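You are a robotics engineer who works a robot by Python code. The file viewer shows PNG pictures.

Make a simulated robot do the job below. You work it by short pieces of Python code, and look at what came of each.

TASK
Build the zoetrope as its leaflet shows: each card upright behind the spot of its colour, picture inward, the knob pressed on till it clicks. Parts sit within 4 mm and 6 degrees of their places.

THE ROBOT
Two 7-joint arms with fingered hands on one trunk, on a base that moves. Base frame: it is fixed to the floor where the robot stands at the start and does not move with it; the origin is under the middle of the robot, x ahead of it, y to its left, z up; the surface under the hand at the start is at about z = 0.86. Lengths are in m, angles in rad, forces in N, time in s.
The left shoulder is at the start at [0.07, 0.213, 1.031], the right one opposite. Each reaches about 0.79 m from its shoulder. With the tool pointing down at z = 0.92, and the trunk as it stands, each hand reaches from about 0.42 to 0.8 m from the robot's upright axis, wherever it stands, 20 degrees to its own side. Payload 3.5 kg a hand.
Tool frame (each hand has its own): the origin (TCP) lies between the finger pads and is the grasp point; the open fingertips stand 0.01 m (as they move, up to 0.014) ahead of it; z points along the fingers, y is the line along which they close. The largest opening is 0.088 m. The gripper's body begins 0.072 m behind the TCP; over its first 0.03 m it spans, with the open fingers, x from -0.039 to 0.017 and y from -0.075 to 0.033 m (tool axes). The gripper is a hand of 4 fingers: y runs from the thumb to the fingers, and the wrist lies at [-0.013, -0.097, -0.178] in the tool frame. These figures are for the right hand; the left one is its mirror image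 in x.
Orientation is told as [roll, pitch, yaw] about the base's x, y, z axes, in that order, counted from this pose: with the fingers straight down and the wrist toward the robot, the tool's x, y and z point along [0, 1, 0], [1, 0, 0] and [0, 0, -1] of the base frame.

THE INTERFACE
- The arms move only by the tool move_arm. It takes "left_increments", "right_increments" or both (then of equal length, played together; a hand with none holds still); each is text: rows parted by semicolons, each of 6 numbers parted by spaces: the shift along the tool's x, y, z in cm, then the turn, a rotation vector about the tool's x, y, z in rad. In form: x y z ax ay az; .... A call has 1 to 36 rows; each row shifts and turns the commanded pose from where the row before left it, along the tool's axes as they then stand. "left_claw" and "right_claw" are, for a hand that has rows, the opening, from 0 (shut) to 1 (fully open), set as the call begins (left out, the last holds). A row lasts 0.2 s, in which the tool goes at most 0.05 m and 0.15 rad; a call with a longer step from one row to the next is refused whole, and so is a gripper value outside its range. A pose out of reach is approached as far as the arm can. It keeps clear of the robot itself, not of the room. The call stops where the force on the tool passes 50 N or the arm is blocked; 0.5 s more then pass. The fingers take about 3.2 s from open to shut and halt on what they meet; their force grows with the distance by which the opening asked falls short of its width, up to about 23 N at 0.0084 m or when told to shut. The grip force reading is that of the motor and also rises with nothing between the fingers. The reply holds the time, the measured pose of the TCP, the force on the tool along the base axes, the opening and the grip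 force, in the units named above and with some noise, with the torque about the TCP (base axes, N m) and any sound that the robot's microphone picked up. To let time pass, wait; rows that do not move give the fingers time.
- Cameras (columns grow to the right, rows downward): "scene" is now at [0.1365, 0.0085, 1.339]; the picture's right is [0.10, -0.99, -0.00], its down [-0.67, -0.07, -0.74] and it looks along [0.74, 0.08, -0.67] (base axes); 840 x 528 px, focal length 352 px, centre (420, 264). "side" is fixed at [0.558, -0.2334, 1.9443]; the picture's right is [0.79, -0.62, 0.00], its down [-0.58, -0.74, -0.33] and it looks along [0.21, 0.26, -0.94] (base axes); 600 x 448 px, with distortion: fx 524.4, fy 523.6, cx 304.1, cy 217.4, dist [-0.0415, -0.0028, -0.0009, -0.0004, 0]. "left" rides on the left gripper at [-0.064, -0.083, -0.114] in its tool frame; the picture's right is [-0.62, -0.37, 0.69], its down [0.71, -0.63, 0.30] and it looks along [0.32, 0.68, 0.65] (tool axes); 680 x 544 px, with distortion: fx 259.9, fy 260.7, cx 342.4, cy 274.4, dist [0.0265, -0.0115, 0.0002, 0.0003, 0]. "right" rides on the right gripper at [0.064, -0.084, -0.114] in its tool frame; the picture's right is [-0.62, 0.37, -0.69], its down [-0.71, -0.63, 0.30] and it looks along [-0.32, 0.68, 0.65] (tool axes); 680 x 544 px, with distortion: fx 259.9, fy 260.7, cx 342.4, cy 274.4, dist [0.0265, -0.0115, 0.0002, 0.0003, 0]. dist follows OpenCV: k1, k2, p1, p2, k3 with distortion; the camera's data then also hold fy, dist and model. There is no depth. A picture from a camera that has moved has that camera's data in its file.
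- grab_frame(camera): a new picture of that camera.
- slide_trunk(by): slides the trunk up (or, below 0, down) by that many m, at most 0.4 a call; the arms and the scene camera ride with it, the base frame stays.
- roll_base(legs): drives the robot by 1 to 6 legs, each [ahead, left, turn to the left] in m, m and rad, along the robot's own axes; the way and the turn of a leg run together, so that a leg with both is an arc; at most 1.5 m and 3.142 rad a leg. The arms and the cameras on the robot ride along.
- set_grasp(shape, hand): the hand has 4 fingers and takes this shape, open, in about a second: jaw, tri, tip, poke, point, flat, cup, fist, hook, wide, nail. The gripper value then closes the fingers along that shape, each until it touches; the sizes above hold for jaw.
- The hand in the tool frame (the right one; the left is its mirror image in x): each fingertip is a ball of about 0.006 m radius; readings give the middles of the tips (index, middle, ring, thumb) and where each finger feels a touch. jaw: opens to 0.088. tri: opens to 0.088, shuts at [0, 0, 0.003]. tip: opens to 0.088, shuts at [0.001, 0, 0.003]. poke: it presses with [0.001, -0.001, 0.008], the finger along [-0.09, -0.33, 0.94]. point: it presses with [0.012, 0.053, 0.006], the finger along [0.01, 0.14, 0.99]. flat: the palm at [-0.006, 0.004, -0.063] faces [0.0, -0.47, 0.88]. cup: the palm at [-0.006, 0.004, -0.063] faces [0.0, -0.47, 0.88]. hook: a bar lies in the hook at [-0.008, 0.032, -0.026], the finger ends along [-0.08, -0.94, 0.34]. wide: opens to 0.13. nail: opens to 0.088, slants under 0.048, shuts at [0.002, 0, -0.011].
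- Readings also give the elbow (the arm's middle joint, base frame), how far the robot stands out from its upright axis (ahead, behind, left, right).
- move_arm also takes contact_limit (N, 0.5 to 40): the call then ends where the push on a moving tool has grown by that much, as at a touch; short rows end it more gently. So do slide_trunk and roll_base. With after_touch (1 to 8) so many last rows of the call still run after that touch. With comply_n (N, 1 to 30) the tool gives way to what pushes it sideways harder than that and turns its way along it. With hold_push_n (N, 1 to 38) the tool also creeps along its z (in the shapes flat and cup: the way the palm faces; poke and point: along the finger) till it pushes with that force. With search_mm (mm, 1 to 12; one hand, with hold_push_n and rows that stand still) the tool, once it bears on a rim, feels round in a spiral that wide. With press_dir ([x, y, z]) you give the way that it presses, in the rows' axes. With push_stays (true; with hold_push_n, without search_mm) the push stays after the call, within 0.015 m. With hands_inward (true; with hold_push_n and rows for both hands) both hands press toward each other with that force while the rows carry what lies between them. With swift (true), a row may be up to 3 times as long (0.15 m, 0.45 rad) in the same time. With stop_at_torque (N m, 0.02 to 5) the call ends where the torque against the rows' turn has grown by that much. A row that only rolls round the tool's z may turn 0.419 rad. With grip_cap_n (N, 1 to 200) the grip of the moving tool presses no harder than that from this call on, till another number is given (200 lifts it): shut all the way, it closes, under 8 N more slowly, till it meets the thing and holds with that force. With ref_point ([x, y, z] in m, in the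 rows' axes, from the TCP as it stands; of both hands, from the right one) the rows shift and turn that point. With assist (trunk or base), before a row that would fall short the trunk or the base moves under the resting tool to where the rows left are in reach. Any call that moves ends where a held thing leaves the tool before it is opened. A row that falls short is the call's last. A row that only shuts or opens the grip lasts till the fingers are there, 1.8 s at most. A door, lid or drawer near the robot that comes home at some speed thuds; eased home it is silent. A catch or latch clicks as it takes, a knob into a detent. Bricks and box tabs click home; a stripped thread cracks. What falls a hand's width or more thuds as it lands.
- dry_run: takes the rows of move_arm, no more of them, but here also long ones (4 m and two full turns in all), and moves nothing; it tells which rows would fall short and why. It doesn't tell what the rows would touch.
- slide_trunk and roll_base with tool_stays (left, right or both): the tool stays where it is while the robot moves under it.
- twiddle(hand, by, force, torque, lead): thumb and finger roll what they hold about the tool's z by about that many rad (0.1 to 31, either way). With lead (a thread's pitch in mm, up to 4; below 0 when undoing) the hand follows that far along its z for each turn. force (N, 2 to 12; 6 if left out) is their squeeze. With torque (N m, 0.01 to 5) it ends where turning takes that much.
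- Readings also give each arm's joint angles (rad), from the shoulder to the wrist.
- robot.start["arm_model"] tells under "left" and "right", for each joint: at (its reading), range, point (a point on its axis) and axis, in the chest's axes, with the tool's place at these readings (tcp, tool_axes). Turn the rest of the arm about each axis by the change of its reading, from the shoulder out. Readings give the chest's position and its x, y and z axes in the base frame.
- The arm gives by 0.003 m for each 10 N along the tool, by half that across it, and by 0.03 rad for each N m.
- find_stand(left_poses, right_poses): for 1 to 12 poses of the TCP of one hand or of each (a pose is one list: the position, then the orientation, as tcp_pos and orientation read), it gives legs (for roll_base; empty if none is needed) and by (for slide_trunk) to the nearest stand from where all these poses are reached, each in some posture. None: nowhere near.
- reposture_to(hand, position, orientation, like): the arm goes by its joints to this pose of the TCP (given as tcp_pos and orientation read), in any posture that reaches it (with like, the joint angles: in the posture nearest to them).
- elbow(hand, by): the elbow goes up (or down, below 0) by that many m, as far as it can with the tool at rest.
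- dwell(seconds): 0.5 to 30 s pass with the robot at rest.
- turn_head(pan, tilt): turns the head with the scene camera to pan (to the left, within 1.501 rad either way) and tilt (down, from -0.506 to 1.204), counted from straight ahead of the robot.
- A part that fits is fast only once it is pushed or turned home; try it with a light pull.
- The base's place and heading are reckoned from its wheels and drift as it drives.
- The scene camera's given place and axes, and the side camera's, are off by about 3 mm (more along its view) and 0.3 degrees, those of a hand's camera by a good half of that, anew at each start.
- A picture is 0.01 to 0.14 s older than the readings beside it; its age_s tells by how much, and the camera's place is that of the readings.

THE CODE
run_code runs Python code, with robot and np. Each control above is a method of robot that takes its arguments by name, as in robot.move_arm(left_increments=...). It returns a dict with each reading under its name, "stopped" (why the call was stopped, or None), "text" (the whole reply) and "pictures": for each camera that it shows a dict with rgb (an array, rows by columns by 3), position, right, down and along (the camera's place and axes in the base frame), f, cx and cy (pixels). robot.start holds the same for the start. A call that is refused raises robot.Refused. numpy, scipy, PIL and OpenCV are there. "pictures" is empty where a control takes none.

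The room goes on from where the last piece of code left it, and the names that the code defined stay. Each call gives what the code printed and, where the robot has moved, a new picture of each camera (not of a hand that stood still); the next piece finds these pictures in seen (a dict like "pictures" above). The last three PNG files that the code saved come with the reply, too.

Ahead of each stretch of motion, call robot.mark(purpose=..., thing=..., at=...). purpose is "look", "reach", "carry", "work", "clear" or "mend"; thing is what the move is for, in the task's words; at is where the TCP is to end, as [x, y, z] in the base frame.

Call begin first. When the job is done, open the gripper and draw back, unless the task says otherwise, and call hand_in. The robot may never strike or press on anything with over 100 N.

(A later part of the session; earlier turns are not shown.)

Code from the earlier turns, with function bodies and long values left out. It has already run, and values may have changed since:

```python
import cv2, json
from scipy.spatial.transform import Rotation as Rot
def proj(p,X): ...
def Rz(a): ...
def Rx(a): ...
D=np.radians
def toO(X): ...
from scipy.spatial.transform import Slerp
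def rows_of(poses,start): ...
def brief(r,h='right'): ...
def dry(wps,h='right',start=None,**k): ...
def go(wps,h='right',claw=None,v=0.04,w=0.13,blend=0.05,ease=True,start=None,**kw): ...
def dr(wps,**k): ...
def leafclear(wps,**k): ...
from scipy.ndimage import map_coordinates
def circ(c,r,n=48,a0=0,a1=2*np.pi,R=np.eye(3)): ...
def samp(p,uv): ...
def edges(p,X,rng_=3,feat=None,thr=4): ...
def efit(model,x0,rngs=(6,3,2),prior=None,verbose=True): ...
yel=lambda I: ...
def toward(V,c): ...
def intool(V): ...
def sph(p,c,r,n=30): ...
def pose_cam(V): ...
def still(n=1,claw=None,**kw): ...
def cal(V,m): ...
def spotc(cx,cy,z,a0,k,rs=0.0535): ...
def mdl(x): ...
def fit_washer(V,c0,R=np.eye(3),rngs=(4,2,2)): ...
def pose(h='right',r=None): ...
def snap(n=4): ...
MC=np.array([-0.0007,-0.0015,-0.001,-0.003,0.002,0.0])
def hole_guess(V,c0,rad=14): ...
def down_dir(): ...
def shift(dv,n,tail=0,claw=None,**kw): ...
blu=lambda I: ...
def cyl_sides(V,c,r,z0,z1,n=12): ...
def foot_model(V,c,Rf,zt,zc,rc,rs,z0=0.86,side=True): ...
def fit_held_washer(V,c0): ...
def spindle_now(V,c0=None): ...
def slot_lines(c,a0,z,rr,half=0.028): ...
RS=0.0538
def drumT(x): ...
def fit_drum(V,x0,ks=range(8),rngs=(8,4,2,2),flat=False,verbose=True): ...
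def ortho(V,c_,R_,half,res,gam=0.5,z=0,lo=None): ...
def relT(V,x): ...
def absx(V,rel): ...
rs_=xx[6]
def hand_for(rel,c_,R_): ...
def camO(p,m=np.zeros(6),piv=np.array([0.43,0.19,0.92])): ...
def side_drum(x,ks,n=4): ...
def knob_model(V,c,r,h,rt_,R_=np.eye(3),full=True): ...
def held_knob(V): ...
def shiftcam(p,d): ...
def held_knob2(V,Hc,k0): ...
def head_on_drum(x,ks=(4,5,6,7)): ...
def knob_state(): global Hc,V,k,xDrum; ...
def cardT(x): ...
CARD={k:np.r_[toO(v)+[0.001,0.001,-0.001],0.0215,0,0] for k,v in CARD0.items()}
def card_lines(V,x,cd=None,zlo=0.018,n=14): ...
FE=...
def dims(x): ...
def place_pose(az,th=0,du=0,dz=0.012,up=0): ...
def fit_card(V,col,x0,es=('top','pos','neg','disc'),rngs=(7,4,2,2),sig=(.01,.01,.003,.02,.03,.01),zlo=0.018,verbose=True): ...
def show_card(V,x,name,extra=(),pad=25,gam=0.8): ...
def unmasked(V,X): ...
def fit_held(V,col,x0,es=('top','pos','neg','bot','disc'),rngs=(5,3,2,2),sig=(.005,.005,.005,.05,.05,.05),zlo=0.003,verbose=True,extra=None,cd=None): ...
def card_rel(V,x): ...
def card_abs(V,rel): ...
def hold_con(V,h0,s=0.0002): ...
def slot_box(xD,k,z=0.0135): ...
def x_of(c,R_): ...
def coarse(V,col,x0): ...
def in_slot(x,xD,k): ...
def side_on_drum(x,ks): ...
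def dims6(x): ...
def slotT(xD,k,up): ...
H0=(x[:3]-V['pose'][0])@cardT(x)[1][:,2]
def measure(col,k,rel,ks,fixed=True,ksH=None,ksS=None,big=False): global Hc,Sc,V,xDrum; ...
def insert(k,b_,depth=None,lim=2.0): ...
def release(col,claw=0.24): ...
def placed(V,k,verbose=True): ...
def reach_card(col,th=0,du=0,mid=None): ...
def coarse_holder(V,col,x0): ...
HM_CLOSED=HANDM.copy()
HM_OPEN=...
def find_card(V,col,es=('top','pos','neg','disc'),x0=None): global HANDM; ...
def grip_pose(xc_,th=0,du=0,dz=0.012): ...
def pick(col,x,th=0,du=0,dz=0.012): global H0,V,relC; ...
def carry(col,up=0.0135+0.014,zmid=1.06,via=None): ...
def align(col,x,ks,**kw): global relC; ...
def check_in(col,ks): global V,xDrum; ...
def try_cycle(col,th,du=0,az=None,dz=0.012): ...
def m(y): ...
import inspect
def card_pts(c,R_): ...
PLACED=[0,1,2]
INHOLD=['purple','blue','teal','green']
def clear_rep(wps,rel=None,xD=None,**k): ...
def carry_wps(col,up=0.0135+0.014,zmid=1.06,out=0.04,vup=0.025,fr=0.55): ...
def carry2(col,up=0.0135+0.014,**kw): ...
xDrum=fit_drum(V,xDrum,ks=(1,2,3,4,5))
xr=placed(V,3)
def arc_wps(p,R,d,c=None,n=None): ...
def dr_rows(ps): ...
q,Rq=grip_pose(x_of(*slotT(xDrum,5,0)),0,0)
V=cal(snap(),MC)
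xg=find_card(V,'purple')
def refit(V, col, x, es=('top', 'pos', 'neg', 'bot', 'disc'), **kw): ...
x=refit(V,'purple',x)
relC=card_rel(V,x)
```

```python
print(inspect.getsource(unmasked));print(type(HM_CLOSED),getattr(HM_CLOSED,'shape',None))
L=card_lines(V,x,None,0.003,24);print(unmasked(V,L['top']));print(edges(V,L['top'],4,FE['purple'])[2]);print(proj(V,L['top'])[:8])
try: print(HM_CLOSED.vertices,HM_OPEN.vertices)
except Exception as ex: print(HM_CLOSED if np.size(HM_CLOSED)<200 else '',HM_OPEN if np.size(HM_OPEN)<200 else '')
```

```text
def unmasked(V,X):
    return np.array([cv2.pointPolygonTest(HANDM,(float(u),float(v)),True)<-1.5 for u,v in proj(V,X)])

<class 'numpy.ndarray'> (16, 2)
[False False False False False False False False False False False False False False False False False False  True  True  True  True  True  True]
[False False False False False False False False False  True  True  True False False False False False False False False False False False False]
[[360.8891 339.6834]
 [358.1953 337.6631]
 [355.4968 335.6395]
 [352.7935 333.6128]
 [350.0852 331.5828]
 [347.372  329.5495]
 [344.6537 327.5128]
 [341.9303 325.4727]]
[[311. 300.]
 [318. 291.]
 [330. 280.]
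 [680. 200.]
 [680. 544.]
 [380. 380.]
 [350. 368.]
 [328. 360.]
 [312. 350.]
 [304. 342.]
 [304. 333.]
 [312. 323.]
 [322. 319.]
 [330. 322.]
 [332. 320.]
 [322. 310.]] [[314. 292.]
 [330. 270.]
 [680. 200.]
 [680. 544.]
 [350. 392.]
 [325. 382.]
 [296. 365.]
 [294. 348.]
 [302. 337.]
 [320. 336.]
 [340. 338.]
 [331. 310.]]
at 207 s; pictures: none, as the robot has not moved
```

```python
def refit(V,col,x,es=('top','pos','neg','bot','disc'),**kw):
    best=None
    for dy in (-0.0045,-0.003,-0.0015,0,0.0015,0.003):
        c,R_=cardT(x);x0=x_of(c+R_[:,1]*dy,R_@Rx(-dy/0.09));x1=fit_held(V,col,x0,es,rngs=(4,3,2,2),verbose=False,extra=hold_con(V,H0),**kw)
        L=card_lines(V,x1,None,kw.get('zlo',0.003),24);sc=[]
        for e_ in es:
            pt,n,ok=edges(V,L[e_],4,None if e_=='disc' else FE[col]);um=unmasked(V,L[e_]);d_=np.where(ok,np.abs(((pt-proj(V,L[e_]))*n).sum(1)),4)
            sc.append(np.median(d_[um]) if um.sum()>2 else 0)
        s=np.sum(np.square(sc))
        if best is None or s<best[0]: best=(s,x1,np.round(sc,2))
    print('refit',best[1],best[2]);return best[1]
x=refit(V,'purple',x);show_card(V,x,'a.png');relC=card_rel(V,x);print(relC[0])
xf=fit_held(V,'purple',x,sig=(.05,.05,.05,.5,.5,.5),rngs=(3,2,2));print(card_rel(V,xf)[0],H0)
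for out,vup,zm in ((0.0,0.085,1.07),(0.005,0.08,1.08)):
    wps=carry_wps('purple',out=out,vup=vup,zmid=zm);print(out,clear_rep(wps,relC,blend=0.03),dr(wps))
```

```text
refit [ 0.8686 -0.0134  0.9891 -0.0379  0.0159 -0.0524] [1.98 0.13 0.25 0.16 0.6 ]
[ 0.0041 -0.0023 -0.0078]
card [ 0.8683 -0.0128  0.9916 -0.0236  0.0184 -0.0564] res 0.14 {'top': 4, 'pos': 30, 'neg': 18, 'bot': 24, 'disc': 28}
[ 0.0047 -0.0028 -0.0102] 0.008368376685128857
0.0 {'hand-leaf': np.float64(30.2), 'hand-cards': np.float64(9.4), 'card-cards': np.float64(9.1), 'card-leaf': np.float64(97.5)} every row is in reach
0.005 {'hand-leaf': np.float64(27.0), 'hand-cards': np.float64(9.5), 'card-cards': np.float64(9.7), 'card-leaf': np.float64(94.4)} every row is in reach
at 207 s; pictures: scene, side, a.png
```

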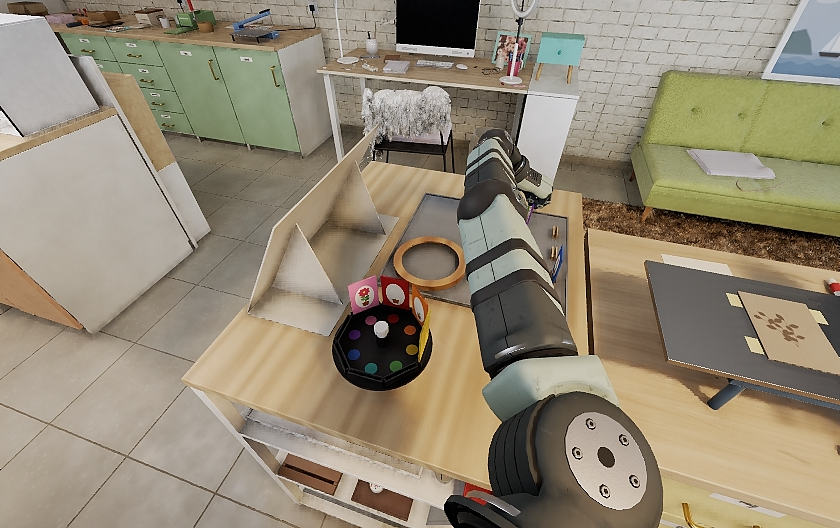

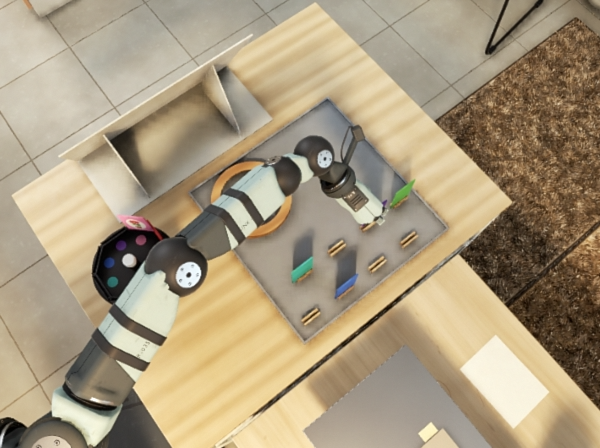

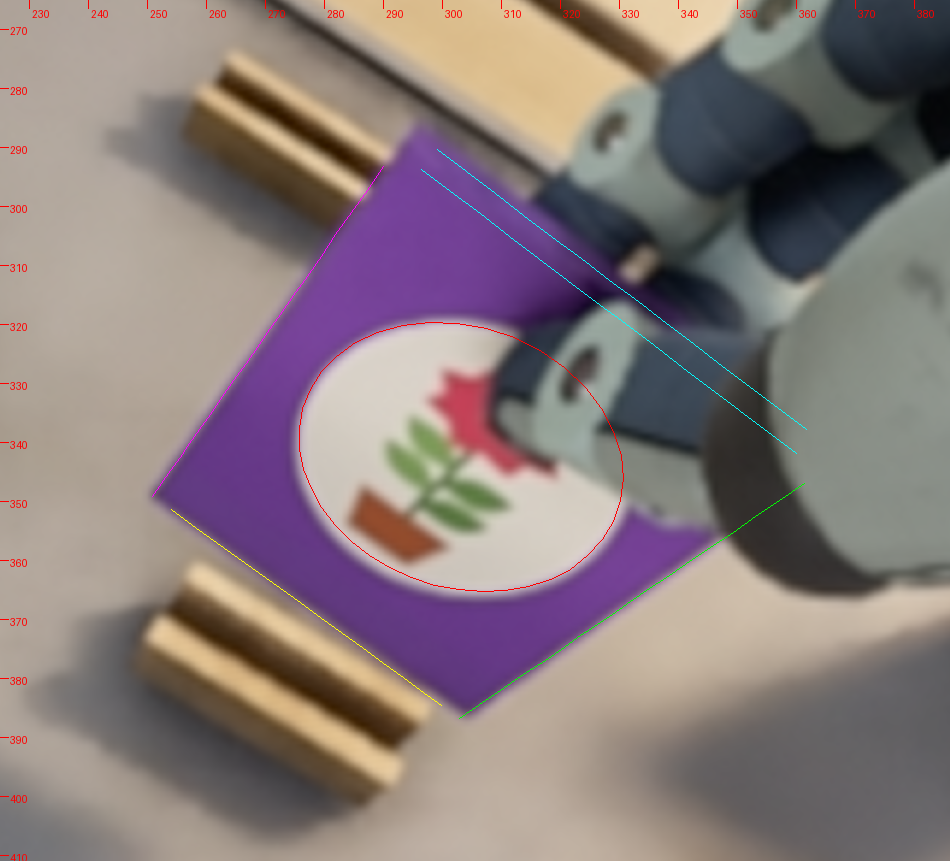

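```python
H0+=0.001
x=refit(V,'purple',xf);relC=card_rel(V,x)
wps=carry_wps('purple',out=0.010,vup=0.085,zmid=1.07);print(clear_rep(wps,relC,blend=0.03))
carry2('purple',out=0.010,vup=0.085,zmid=1.07)
KS=(2,3,4,5,6,7)
x,b_,e=measure('purple',4,relC,KS,big=True,ksH=(3,4,5,6,7))
```

```text
refit [ 0.8685 -0.0133  0.9901 -0.0326  0.0186 -0.0538] [1.17 0.13 0.13 0.09 0.52]
{'hand-leaf': np.float64(24.0), 'hand-cards': np.float64(9.5), 'card-cards': np.float64(9.9), 'card-leaf': np.float64(89.4)}
every row is in reach
stop: None | t 214.4 pos [0.4196, 0.2686, 1.0299] ori [0.31, -0.061, 1.643] F [0.1, 0.7, -0.6] gap 0.0 grip 6.7 q [2.574, 0.098, -0.815, 1.984, -1.187, -0.271, -0.468]
    right_touch: [[0.0072, 0.0017, 0.0033], [-0.0068, 0.0007, 0.0031], -, [-0.0008, -0.0009, 0.0031]]
    right joints allow a turn about the tool's z of: [0.698, -1.396]
    rows 32 err mm [-1.5  0.6 -3.3] deg [-0.02 -0.14  0.23]
fit [ 0.4235  0.19    0.9246 -1.5389  0.005   0.0041] med res 0.08 px, n 129
card [ 0.4187  0.2658  1.0394 -3.1327  0.0023  0.0028] res 0.17 {'top': 4, 'pos': 30, 'neg': 19, 'bot': 24, 'disc': 28}
   bottom: radial 1.8 tang 2.2 height 24.3 mm; yaw -1.3 lean 0.4 turn 0.4 deg
   bottom: radial 1.4 tang 2.2 height 25.3 mm; yaw -0.9 lean 0.3 turn 0.3 deg
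fit [ 0.0014 -0.003 ] med res 0.11 px, n 80
at 214 s; pictures: scene, right, side, a.png, b.png
```

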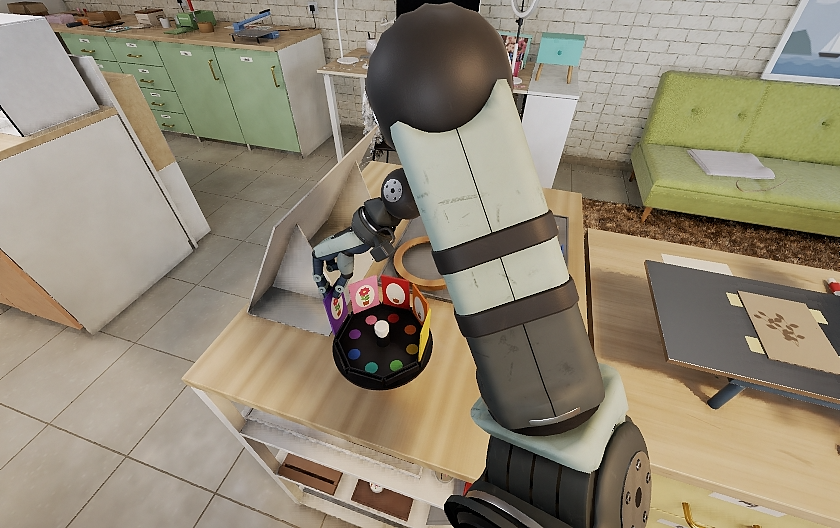

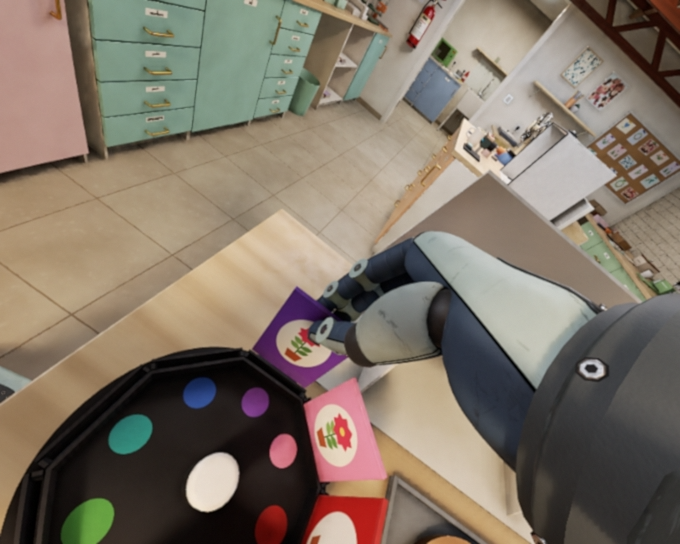

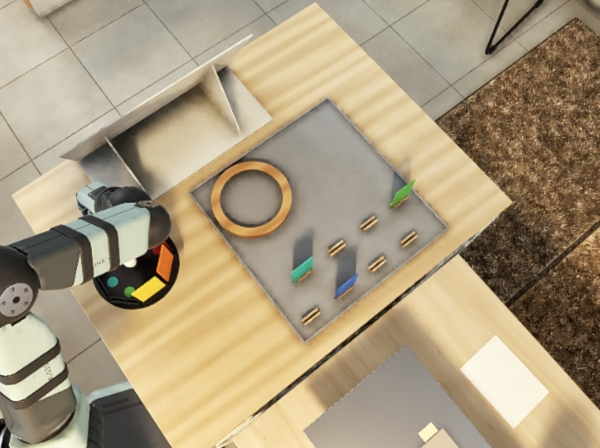

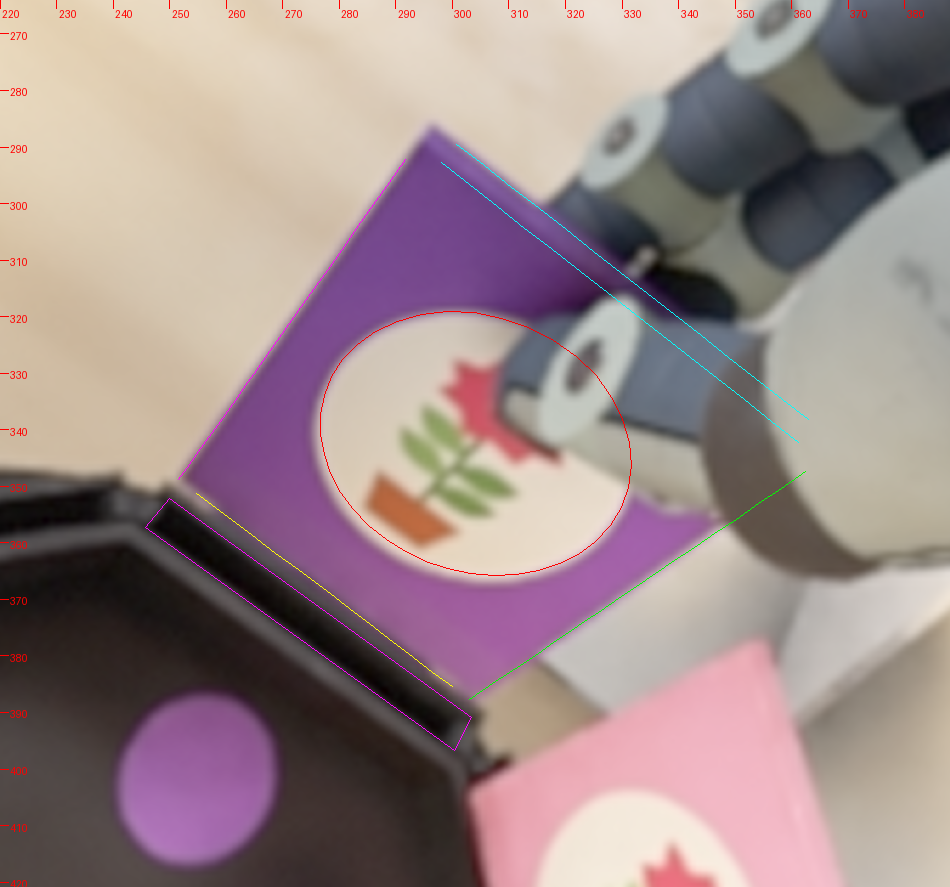

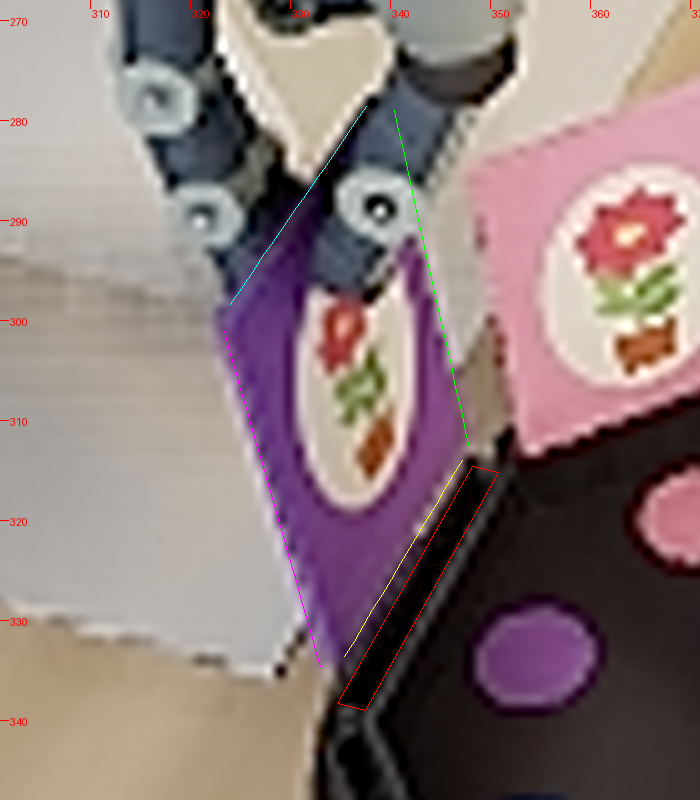

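```python
x,b_,e=align('purple',x,KS)
assert np.abs(b_[:2]).max()<0.0025 and np.abs(e).max()<0.025
r=insert(4,b_)
x,b_,e=check_in('purple',KS)
```

```text
stop: None | t 215.7 pos [0.4227, 0.2666, 1.0241] ori [0.311, -0.06, 1.665] F [-0.1, 0.4, -0.3] gap 0.0 grip 7.3 q [2.557, 0.119, -0.815, 1.972, -1.194, -0.281, -0.497]
    right_touch: [[0.0065, 0.0021, 0.0031], [-0.0074, 0.001, 0.0024], -, [-0.0009, -0.0011, 0.0031]]
    right joints allow a turn about the tool's z of: [0.873, -1.222]
    rows 4 err mm [ 0.8 -0.2  1.4] deg [-0.19 -0.11 -0.05]
fit [ 0.4249  0.1909  0.9251 -1.5407  0.0065  0.0024] med res 0.07 px, n 139
card [ 0.4219  0.2638  1.0336 -3.1062  0.0086  0.0012] res 0.18 {'top': 4, 'pos': 30, 'neg': 19, 'bot': 24, 'disc': 28}
   bottom: radial -1.7 tang 0.7 height 18.0 mm; yaw 0.3 lean 0.9 turn 0.2 deg
   bottom: radial -2.1 tang 0.8 height 18.9 mm; yaw 0.6 lean 0.8 turn 0.1 deg
stop: None | t 218.2 pos [0.4224, 0.2688, 1.004] ori [0.311, -0.06, 1.664] F [0.1, 0.2, -0.3] gap 0.0 grip 7.6 q [2.508, 0.136, -0.792, 1.972, -1.18, -0.239, -0.531]
    right_touch: [[0.0079, 0.0023, 0.003], [-0.007, 0.0, 0.0025], -, [-0.0012, -0.0019, 0.0037]]
    right joints allow a turn about the tool's z of: [0.873, -1.396]
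    rows 11 err mm [-0.9  0.5 -1.1] deg [-0.    0.   -0.06]
fit [ 0.4239  0.1903  0.9245 -1.5419  0.0043  0.0039] med res 0.08 px, n 128
if rigid:
   bottom: radial 1.0 tang -0.1 height -1.3 mm; yaw 0.3 lean 0.7 turn 0.3 deg
card [ 0.4217  0.2661  1.0133 -3.0994  0.0395  0.0019] res 0.09 {'top': 4, 'pos': 30, 'neg': 17, 'disc': 29}
   bottom: radial -1.7 tang -0.3 height -1.5 mm; yaw 0.8 lean 2.5 turn 0.3 deg
at 218 s; pictures: scene, right, side, a.png
```

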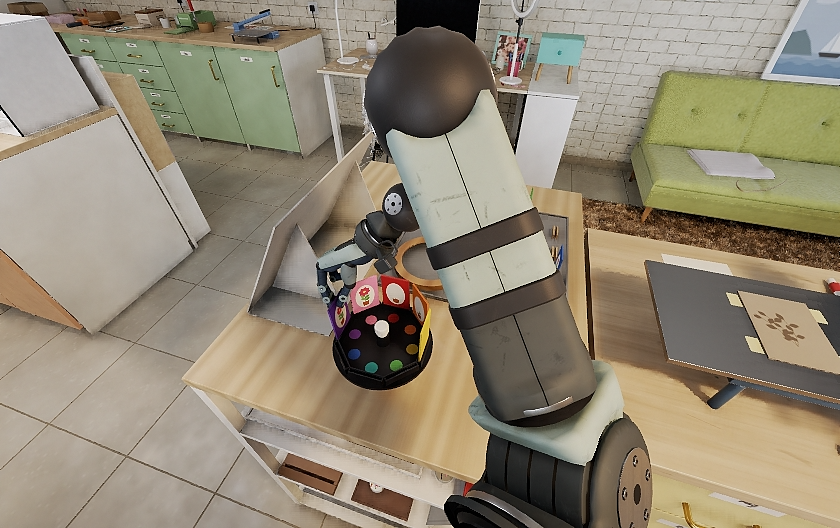

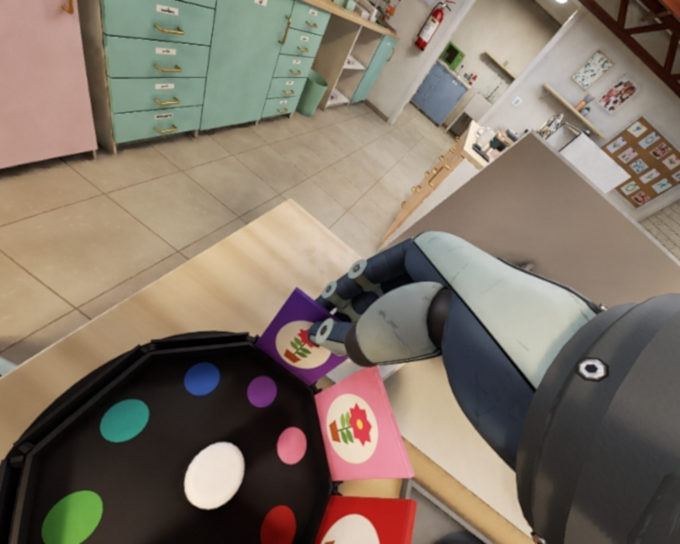

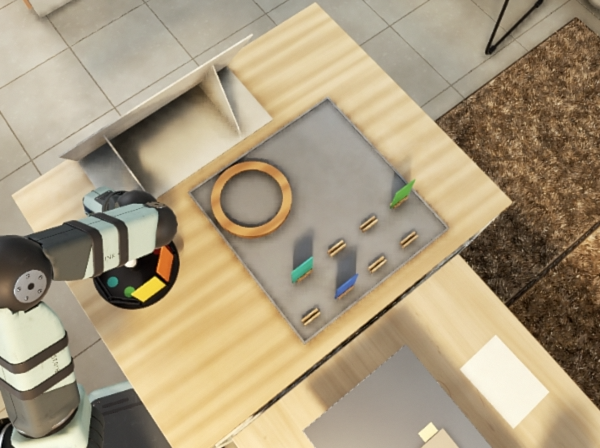

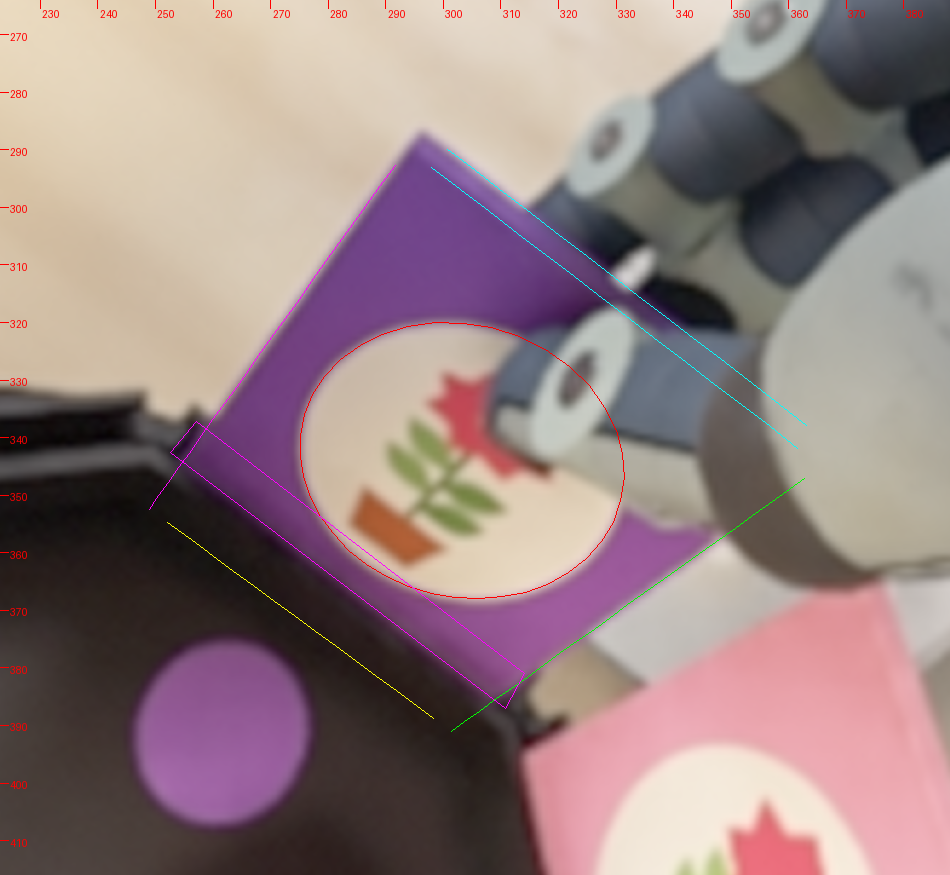

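```python
PLACED.append(4)
p,R=pose();pA,RA,cA=p.copy(),R.copy(),np.r_[xDrum[:2],0];yawA=xDrum[3];DT=D(-155)
def arc_pose(a):
    s=min(1,abs(a)/D(90));c=cA+(np.array([0.422,0.1925,0])-cA)*s;u=min(1,abs(a)/D(15))
    return c+Rz(a)@(pA-cA+np.array([0,-0.0012,0.003])*u),Rz(a)@RA
allw=[arc_pose(a) for a in np.linspace(0,DT,21)[1:]];t_=dr_rows(allw);print(t_,leafclear(allw,blend=0.001));assert t_.startswith('every')
robot.mark(purpose='work',thing='drum',at=allw[-1][0].tolist())
r=go([arc_pose(a) for a in np.linspace(0,D(-20),6)[1:]],v=0.004,w=0.06,blend=0.001,contact_limit=2.5)
V=cal(snap(),MC)
def find_drum(V,x0,ks,span=0.5):
    # coarse yaw search on spot brightness, then edge fit
    g=cv2.GaussianBlur(V['f32'].max(2),(0,0),1.5);best=None
    for a in np.arange(-span,span+1e-6,0.01):
        xx=x0.copy();xx[3]+=a;c_,R_=drumT(xx);P_=np.vstack([c_+circ(spotc(0,0,0,0,k,RS),rs_*0.7,12)@R_.T for k in ks]);s=np.minimum(map_coordinates(g,proj(V,P_)[:,::-1].T,order=1,mode='nearest'),110).sum()
        if best is None or s>best[0]:best=(s,xx)
    return fit_drum(V,best[1],ks=ks)
x0=xDrum.copy();x0[3]+=D(-10);xd=find_drum(V,x0,KS,0.25);print('drum turned',np.degrees(xd[3]-yawA))
xDrum=xd;x,b_,e=check_in('purple',KS)
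```

```text
every row is in reach 0.036884265981496855
stop: None | t 220.4 pos [0.4503, 0.2634, 1.0069] ori [0.309, -0.066, 1.317] F [0.6, -0.2, 0.6] gap 0.0 grip 6.5 q [2.567, 0.089, -0.845, 2.107, -1.058, -0.044, -0.368]
    right_touch: [[0.0067, 0.0013, 0.0034], [-0.0081, 0.0001, 0.0042], -, [-0.001, -0.0027, 0.0029]]
    right joints allow a turn about the tool's z of: [0.698, -1.745]
    rows 9 err mm [ 1.8 -0.5 -0.1] deg [ 0.3  -0.2   0.11]
fit [ 0.4247  0.1902  0.9246 -1.8586  0.0059 -0.0017] med res 0.08 px, n 130
drum turned -18.144334766413024
fit [ 0.4247  0.1902  0.9246 -1.8586  0.0059 -0.0013] med res 0.08 px, n 130
if rigid:
   bottom: radial 0.5 tang -3.0 height 1.3 mm; yaw -1.4 lean 0.5 turn 0.2 deg
card [ 0.4492  0.2606  1.0165  2.8489  0.0214 -0.0426] res 0.09 {'top': 4, 'pos': 30, 'neg': 17, 'disc': 29}
   bottom: radial -1.4 tang 0.4 height 1.6 mm; yaw -0.3 lean 1.6 turn -2.4 deg
at 220 s; pictures: scene, right, side, a.png
```

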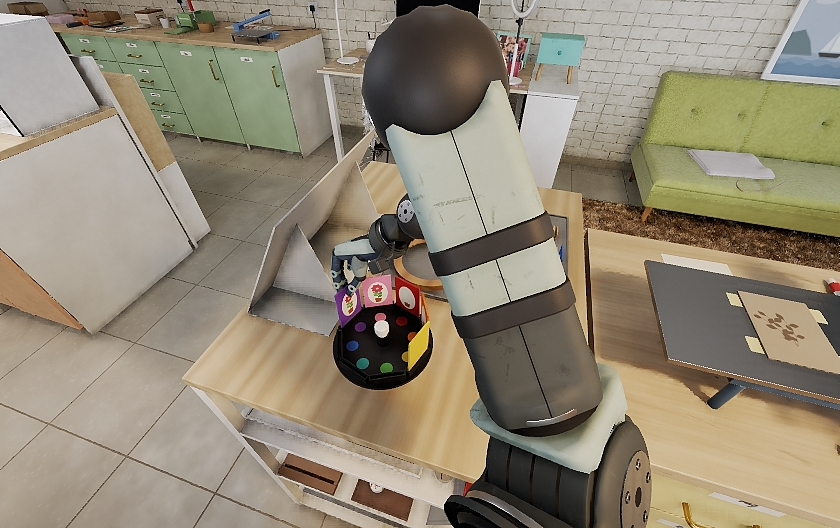

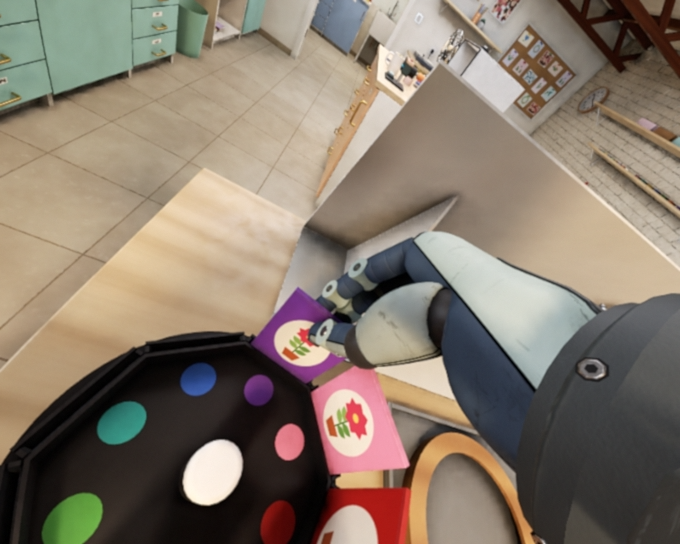

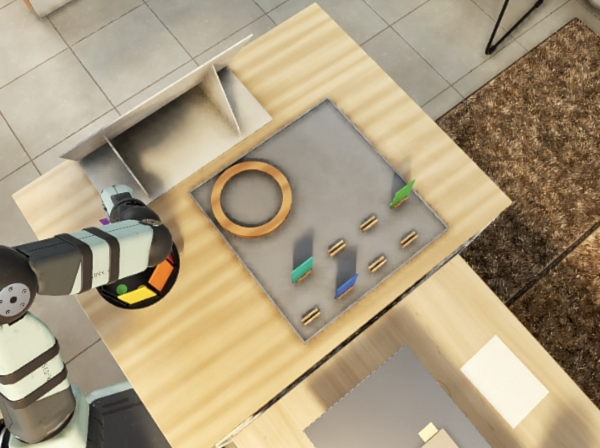

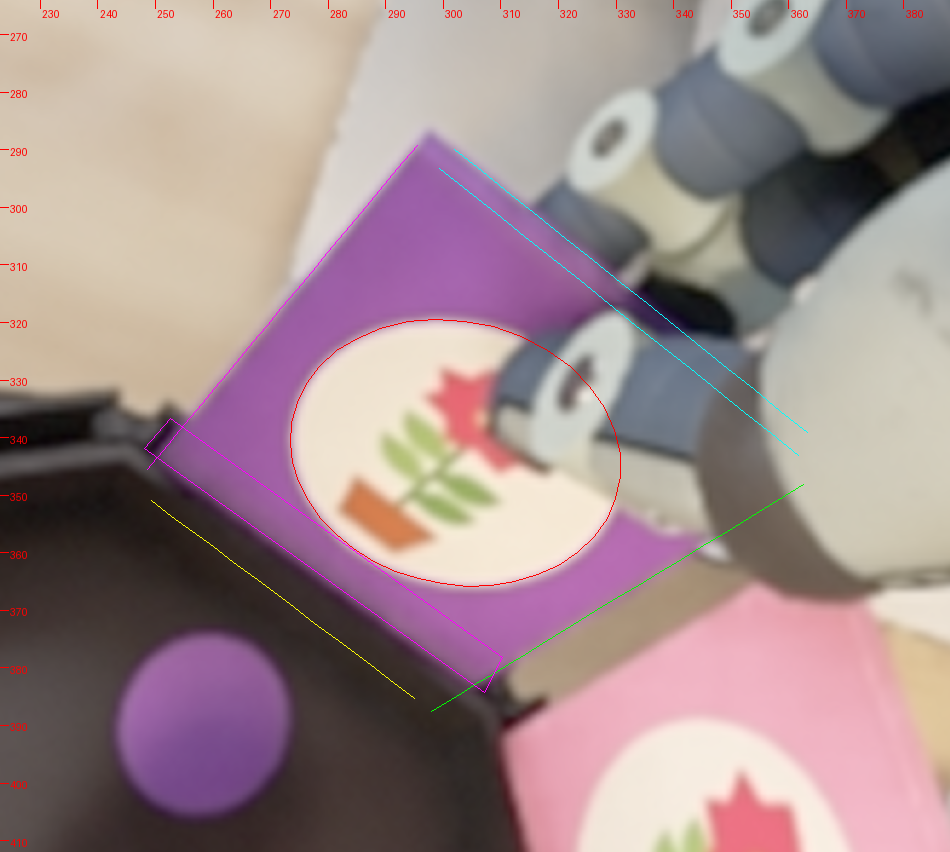

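```python
relC=card_rel(V,x)
def turn_by(d,c_end,dz=0,corr=np.zeros(3)):
    global xDrum,V,relC
    p,R=pose();c0=np.r_[xDrum[:2],0];c1=np.r_[c_end,0];y0=xDrum[3]
    w=[(c0+(c1-c0)*s+Rz(d*s)@(p-c0+corr*s)+[0,0,dz*s],Rz(d*s)@R) for s in np.linspace(0,1,17)[1:]]
    t_=dr_rows(w);assert t_.startswith('every'),t_
    go(w,v=0.011,w=0.125,blend=0.001)
    V=cal(snap(),MC);x0=xDrum.copy();x0[:2]=c1[:2];x0[3]+=d;xDrum=find_drum(V,x0,KS,0.25);print('drum turned',np.degrees(xDrum[3]-y0))
    x=fit_held(V,'purple',card_abs(V,relC),('top','pos','neg','disc'),rngs=(7,5,3,2,2),zlo=0.018,extra=hold_con(V,H0,0.0005));b_,e=in_slot(x,xDrum,4);show_card(V,x,'a.png',extra=[slot_box(xDrum,4)],gam=0.6);relC=card_rel(V,x);return x,b_,e
x,b_,e=turn_by(D(-68),[0.4228,0.1922])
if abs(e[2])<D(5.5) and abs(e[1])<D(5) and b_[2]<0.005:
    x,b_,e=turn_by(D(-70),[0.422,0.1925],dz=-max(0,b_[2]-0.001))
```

```text
stop: None | t 223.6 pos [0.4994, 0.197, 1.0082] ori [0.309, -0.067, 0.13] F [0.1, 0.0, -0.2] gap 0.0 grip 7.0 q [2.683, -0.312, -0.686, 2.459, -0.265, 0.29, 0.86]
    right_touch: [[0.0078, 0.0018, 0.0034], [-0.0074, 0.0008, 0.0031], -, [0.0007, -0.0026, 0.0037]]
    right joints allow a turn about the tool's z of: [0.0, -4.189]
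    rows 11 err mm [-0.9  1.1  1.3] deg [ 0.01 -0.06 -0.01]
fit [ 0.423   0.1914  0.9245 -3.0453  0.0029 -0.0022] med res 0.09 px, n 130
drum turned -67.99379119060089
card [ 0.4968  0.1978  1.0176  1.6574  0.0161 -0.007 ] res 0.14 {'top': 4, 'pos': 30, 'neg': 16, 'disc': 28}
   bottom: radial -1.4 tang -0.0 height 2.9 mm; yaw -0.6 lean 1.1 turn -0.2 deg
stop: None | t 227.5 pos [0.4536, 0.1226, 1.0075] ori [0.305, -0.07, -1.095] F [0.2, 0.5, 0.1] gap 0.0 grip 6.8 q [2.745, -0.044, 0.098, 2.346, 0.848, -0.625, 2.079]
    right_touch: [[0.008, 0.0023, 0.0032], [-0.0068, 0.0009, 0.0028], -, [-0.0001, -0.0018, 0.0031]]
    right joints allow a turn about the tool's z of: [1.396, -0.349]
    rows 12 err mm [ 0.2 -0.   1.2] deg [-0.26  0.12 -0.2 ]
fit [ 0.4237  0.1932  0.9259 -4.2623 -0.0024 -0.0031] med res 0.07 px, n 130
drum turned -69.72787581727195
card [ 0.4532  0.1248  1.0166  0.4598  0.0166 -0.0363] res 0.10 {'top': 4, 'pos': 30, 'neg': 16, 'disc': 28}
   bottom: radial -1.1 tang 0.1 height 0.4 mm; yaw 0.6 lean 1.2 turn -2.0 deg
at 228 s; pictures: scene, right, side, a.png
```

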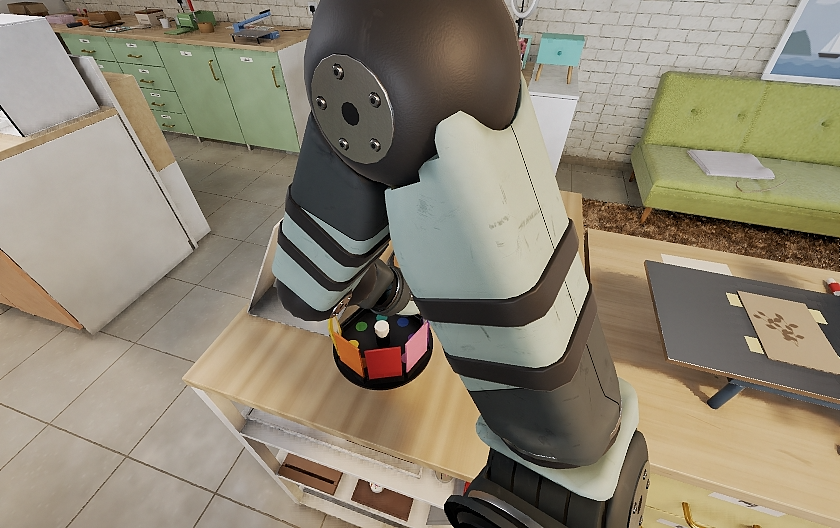

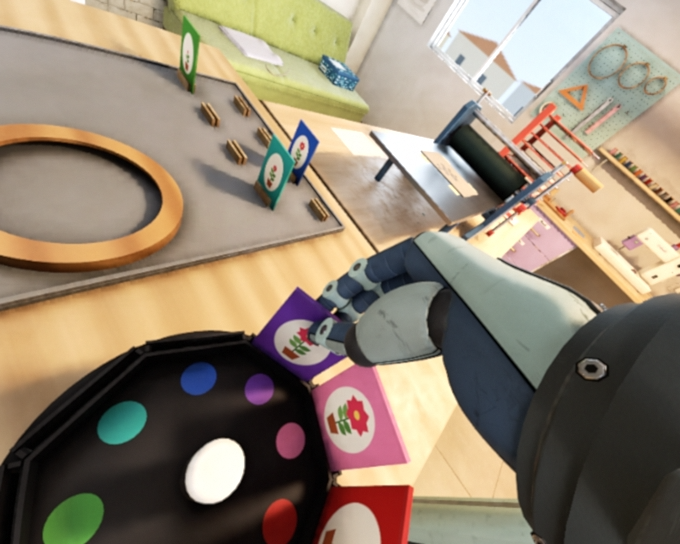

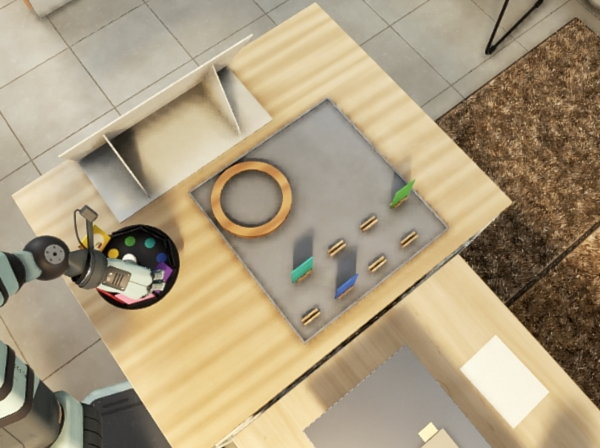

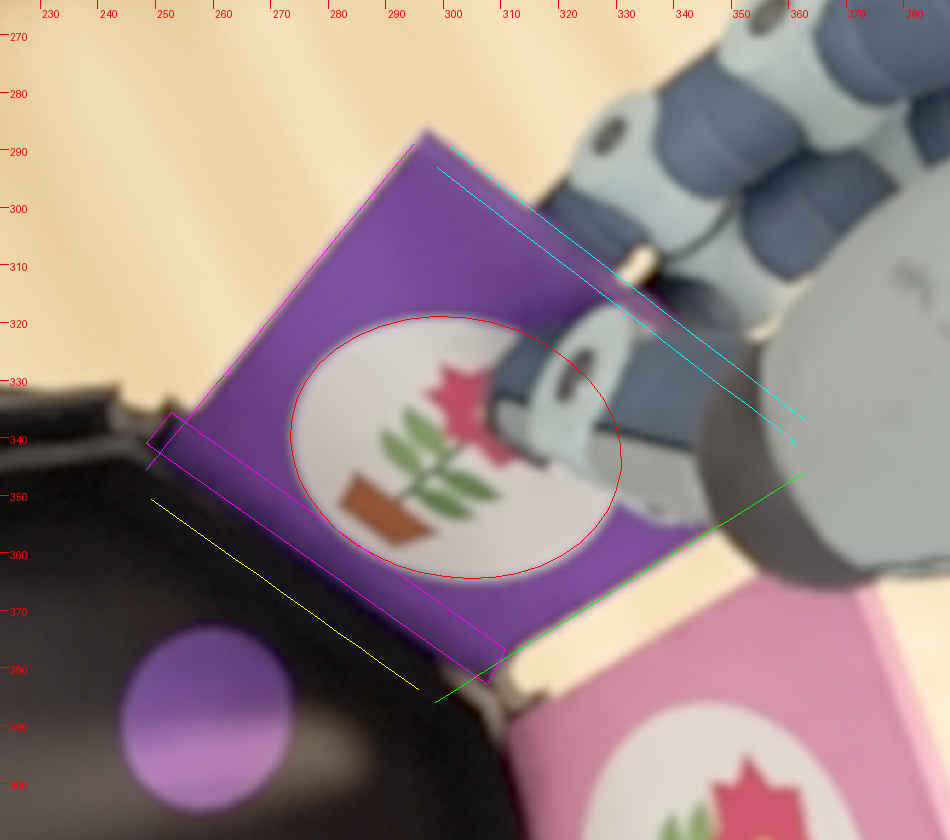

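```python
xDrum[3]+=2*np.pi
release('purple')
V=cal(snap(),MC);xDrum=find_drum(V,xDrum,KS,0.2);xr=placed(V,4);show_card(V,xr,'a.png',extra=[slot_box(xDrum,4)],gam=0.6)
CARD['green'][0]+=0.001
for th,du in ((55,-0.012),(58,-0.012),(60,-0.012),(60,-0.008),(63,-0.008),(65,-0.004)):
    print('green',th,du,try_cycle('green',th,du))
```

```text
stop: None | t 231.1 pos [0.455, 0.1208, 1.0415] ori [0.304, -0.07, -1.092] F [-0.4, -0.1, 1.6] gap 0.0208 grip 0.1 q [2.854, -0.07, 0.082, 2.325, 0.878, -0.714, 1.963]
    right joints allow a turn about the tool's z of: [1.571, -0.349]
fit [ 0.4241  0.1923  0.9245  2.0217 -0.003  -0.0035] med res 0.08 px, n 134
purple   bottom: radial -1.2 tang 0.3 height -2.5 mm; yaw 0.4 lean 0.5 turn -0.1 deg
green 55 -0.012 right hand would fall short: row 14 (row 14: the arm is stretched; short by 0.005 m and 0.0 rad; the last pose is in reach with the trunk moved by -0.
green 58 -0.012 pick ok; every row is in reach
green 60 -0.012 pick ok; every row is in reach
green 60 -0.008 right hand would fall short: row 14 (row 14: the arm is stretched; short by 0.006 m and 0.0 rad; the last pose is in reach with the trunk moved by -0.
green 63 -0.008 pick ok; every row is in reach
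green 65 -0.004 right hand would fall short: row 14 (row 14: the arm is stretched; short by 0.007 m and 0.0 rad; the last pose is in reach with the trunk moved by -0.
at 231 s; pictures: scene, right, side, a.png
```

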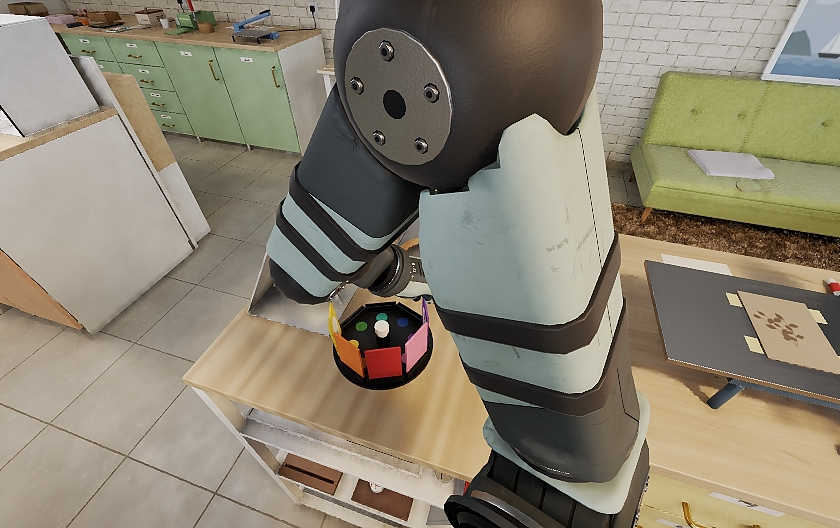

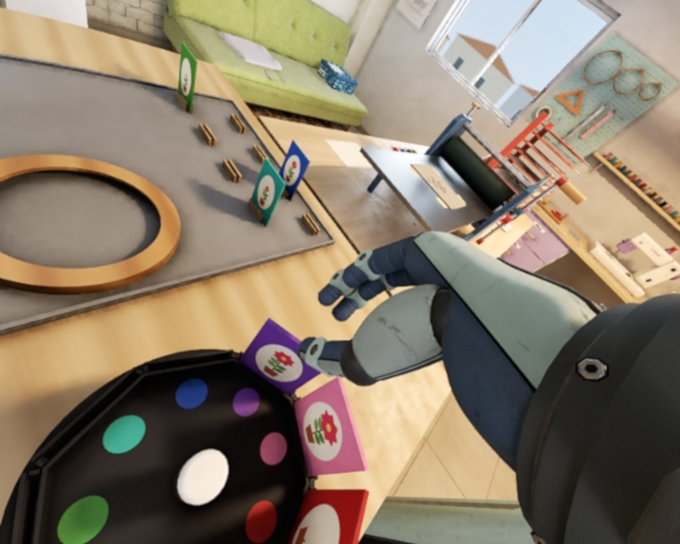

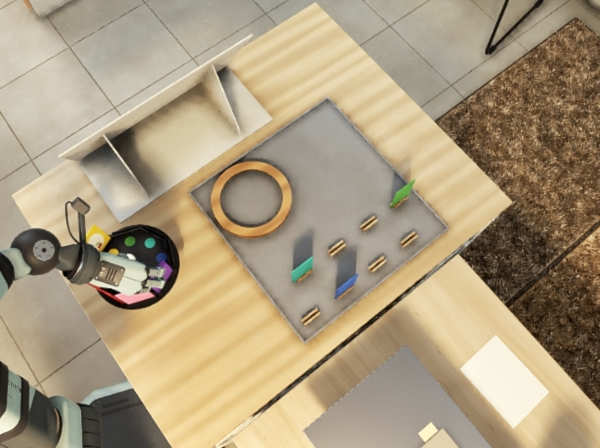

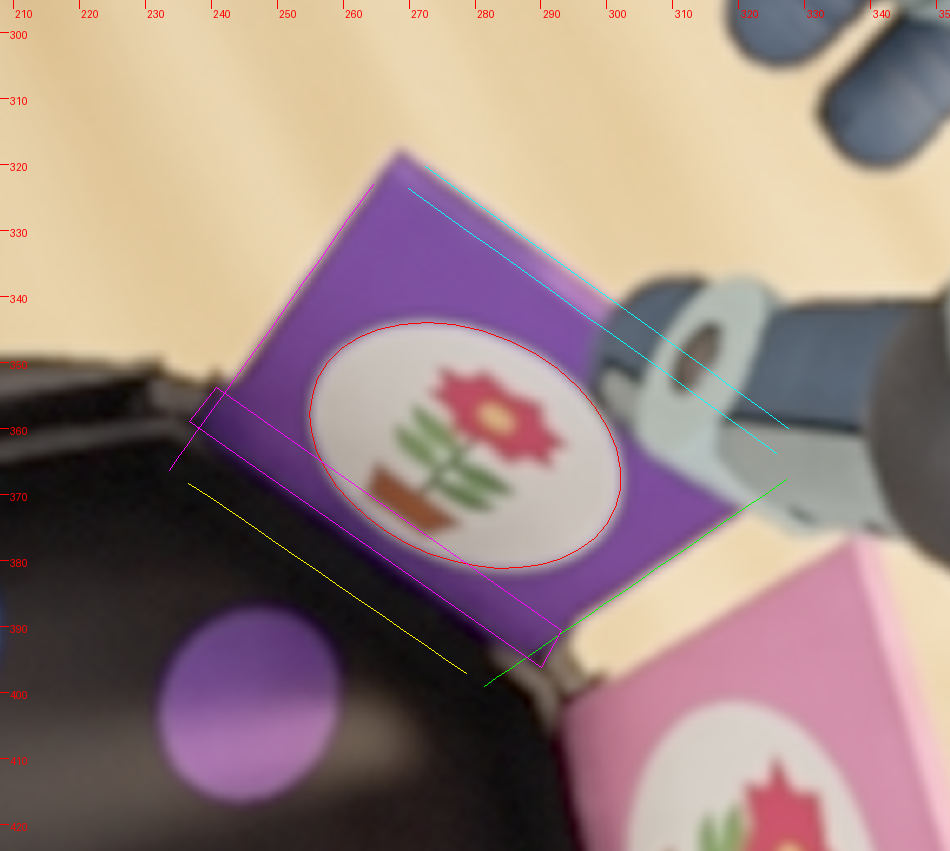

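```python
TH,DU,DZ=61,-0.0115,0.0145
g,Rg=grip_pose(CARD['green'],TH,DU,DZ);p,R=pose()
wps=[(np.r_[(p[:2]+g[:2])/2,1.05],Slerp([0,1],Rot.from_matrix([R,Rg]))(0.55).as_matrix()),(g+[-0.02,0.003,0.06],Rg),(g+[-0.002,0,0.036],Rg)]
t_=dr(wps+[(g,Rg)]);cr=clear_rep(wps);print(t_,cr);assert t_.startswith('every') and cr['hand-cards']>8
robot.mark(purpose='reach',thing='green card',at=g.tolist());go(wps,claw=0.28,v=0.035)
V=cal(snap(),MC);xg=find_card(V,'green');print((xg-CARD['green'])*1e3);show_card(V,xg,'a.png')
```

```text
every row is in reach {'hand-leaf': np.float64(128.9), 'hand-cards': np.float64(3.5)}
Traceback (most recent call last):
  File "code102", line 4, in <module>
    t_=dr(wps+[(g,Rg)]);cr=clear_rep(wps);print(t_,cr);assert t_.startswith('every') and cr['hand-cards']>8
                                                              ^^^^^^^^^^^^^^^^^^^^^^^^^^^^^^^^^^^^^^^^^^^^^
AssertionError
at 231 s; pictures: scene, side
```

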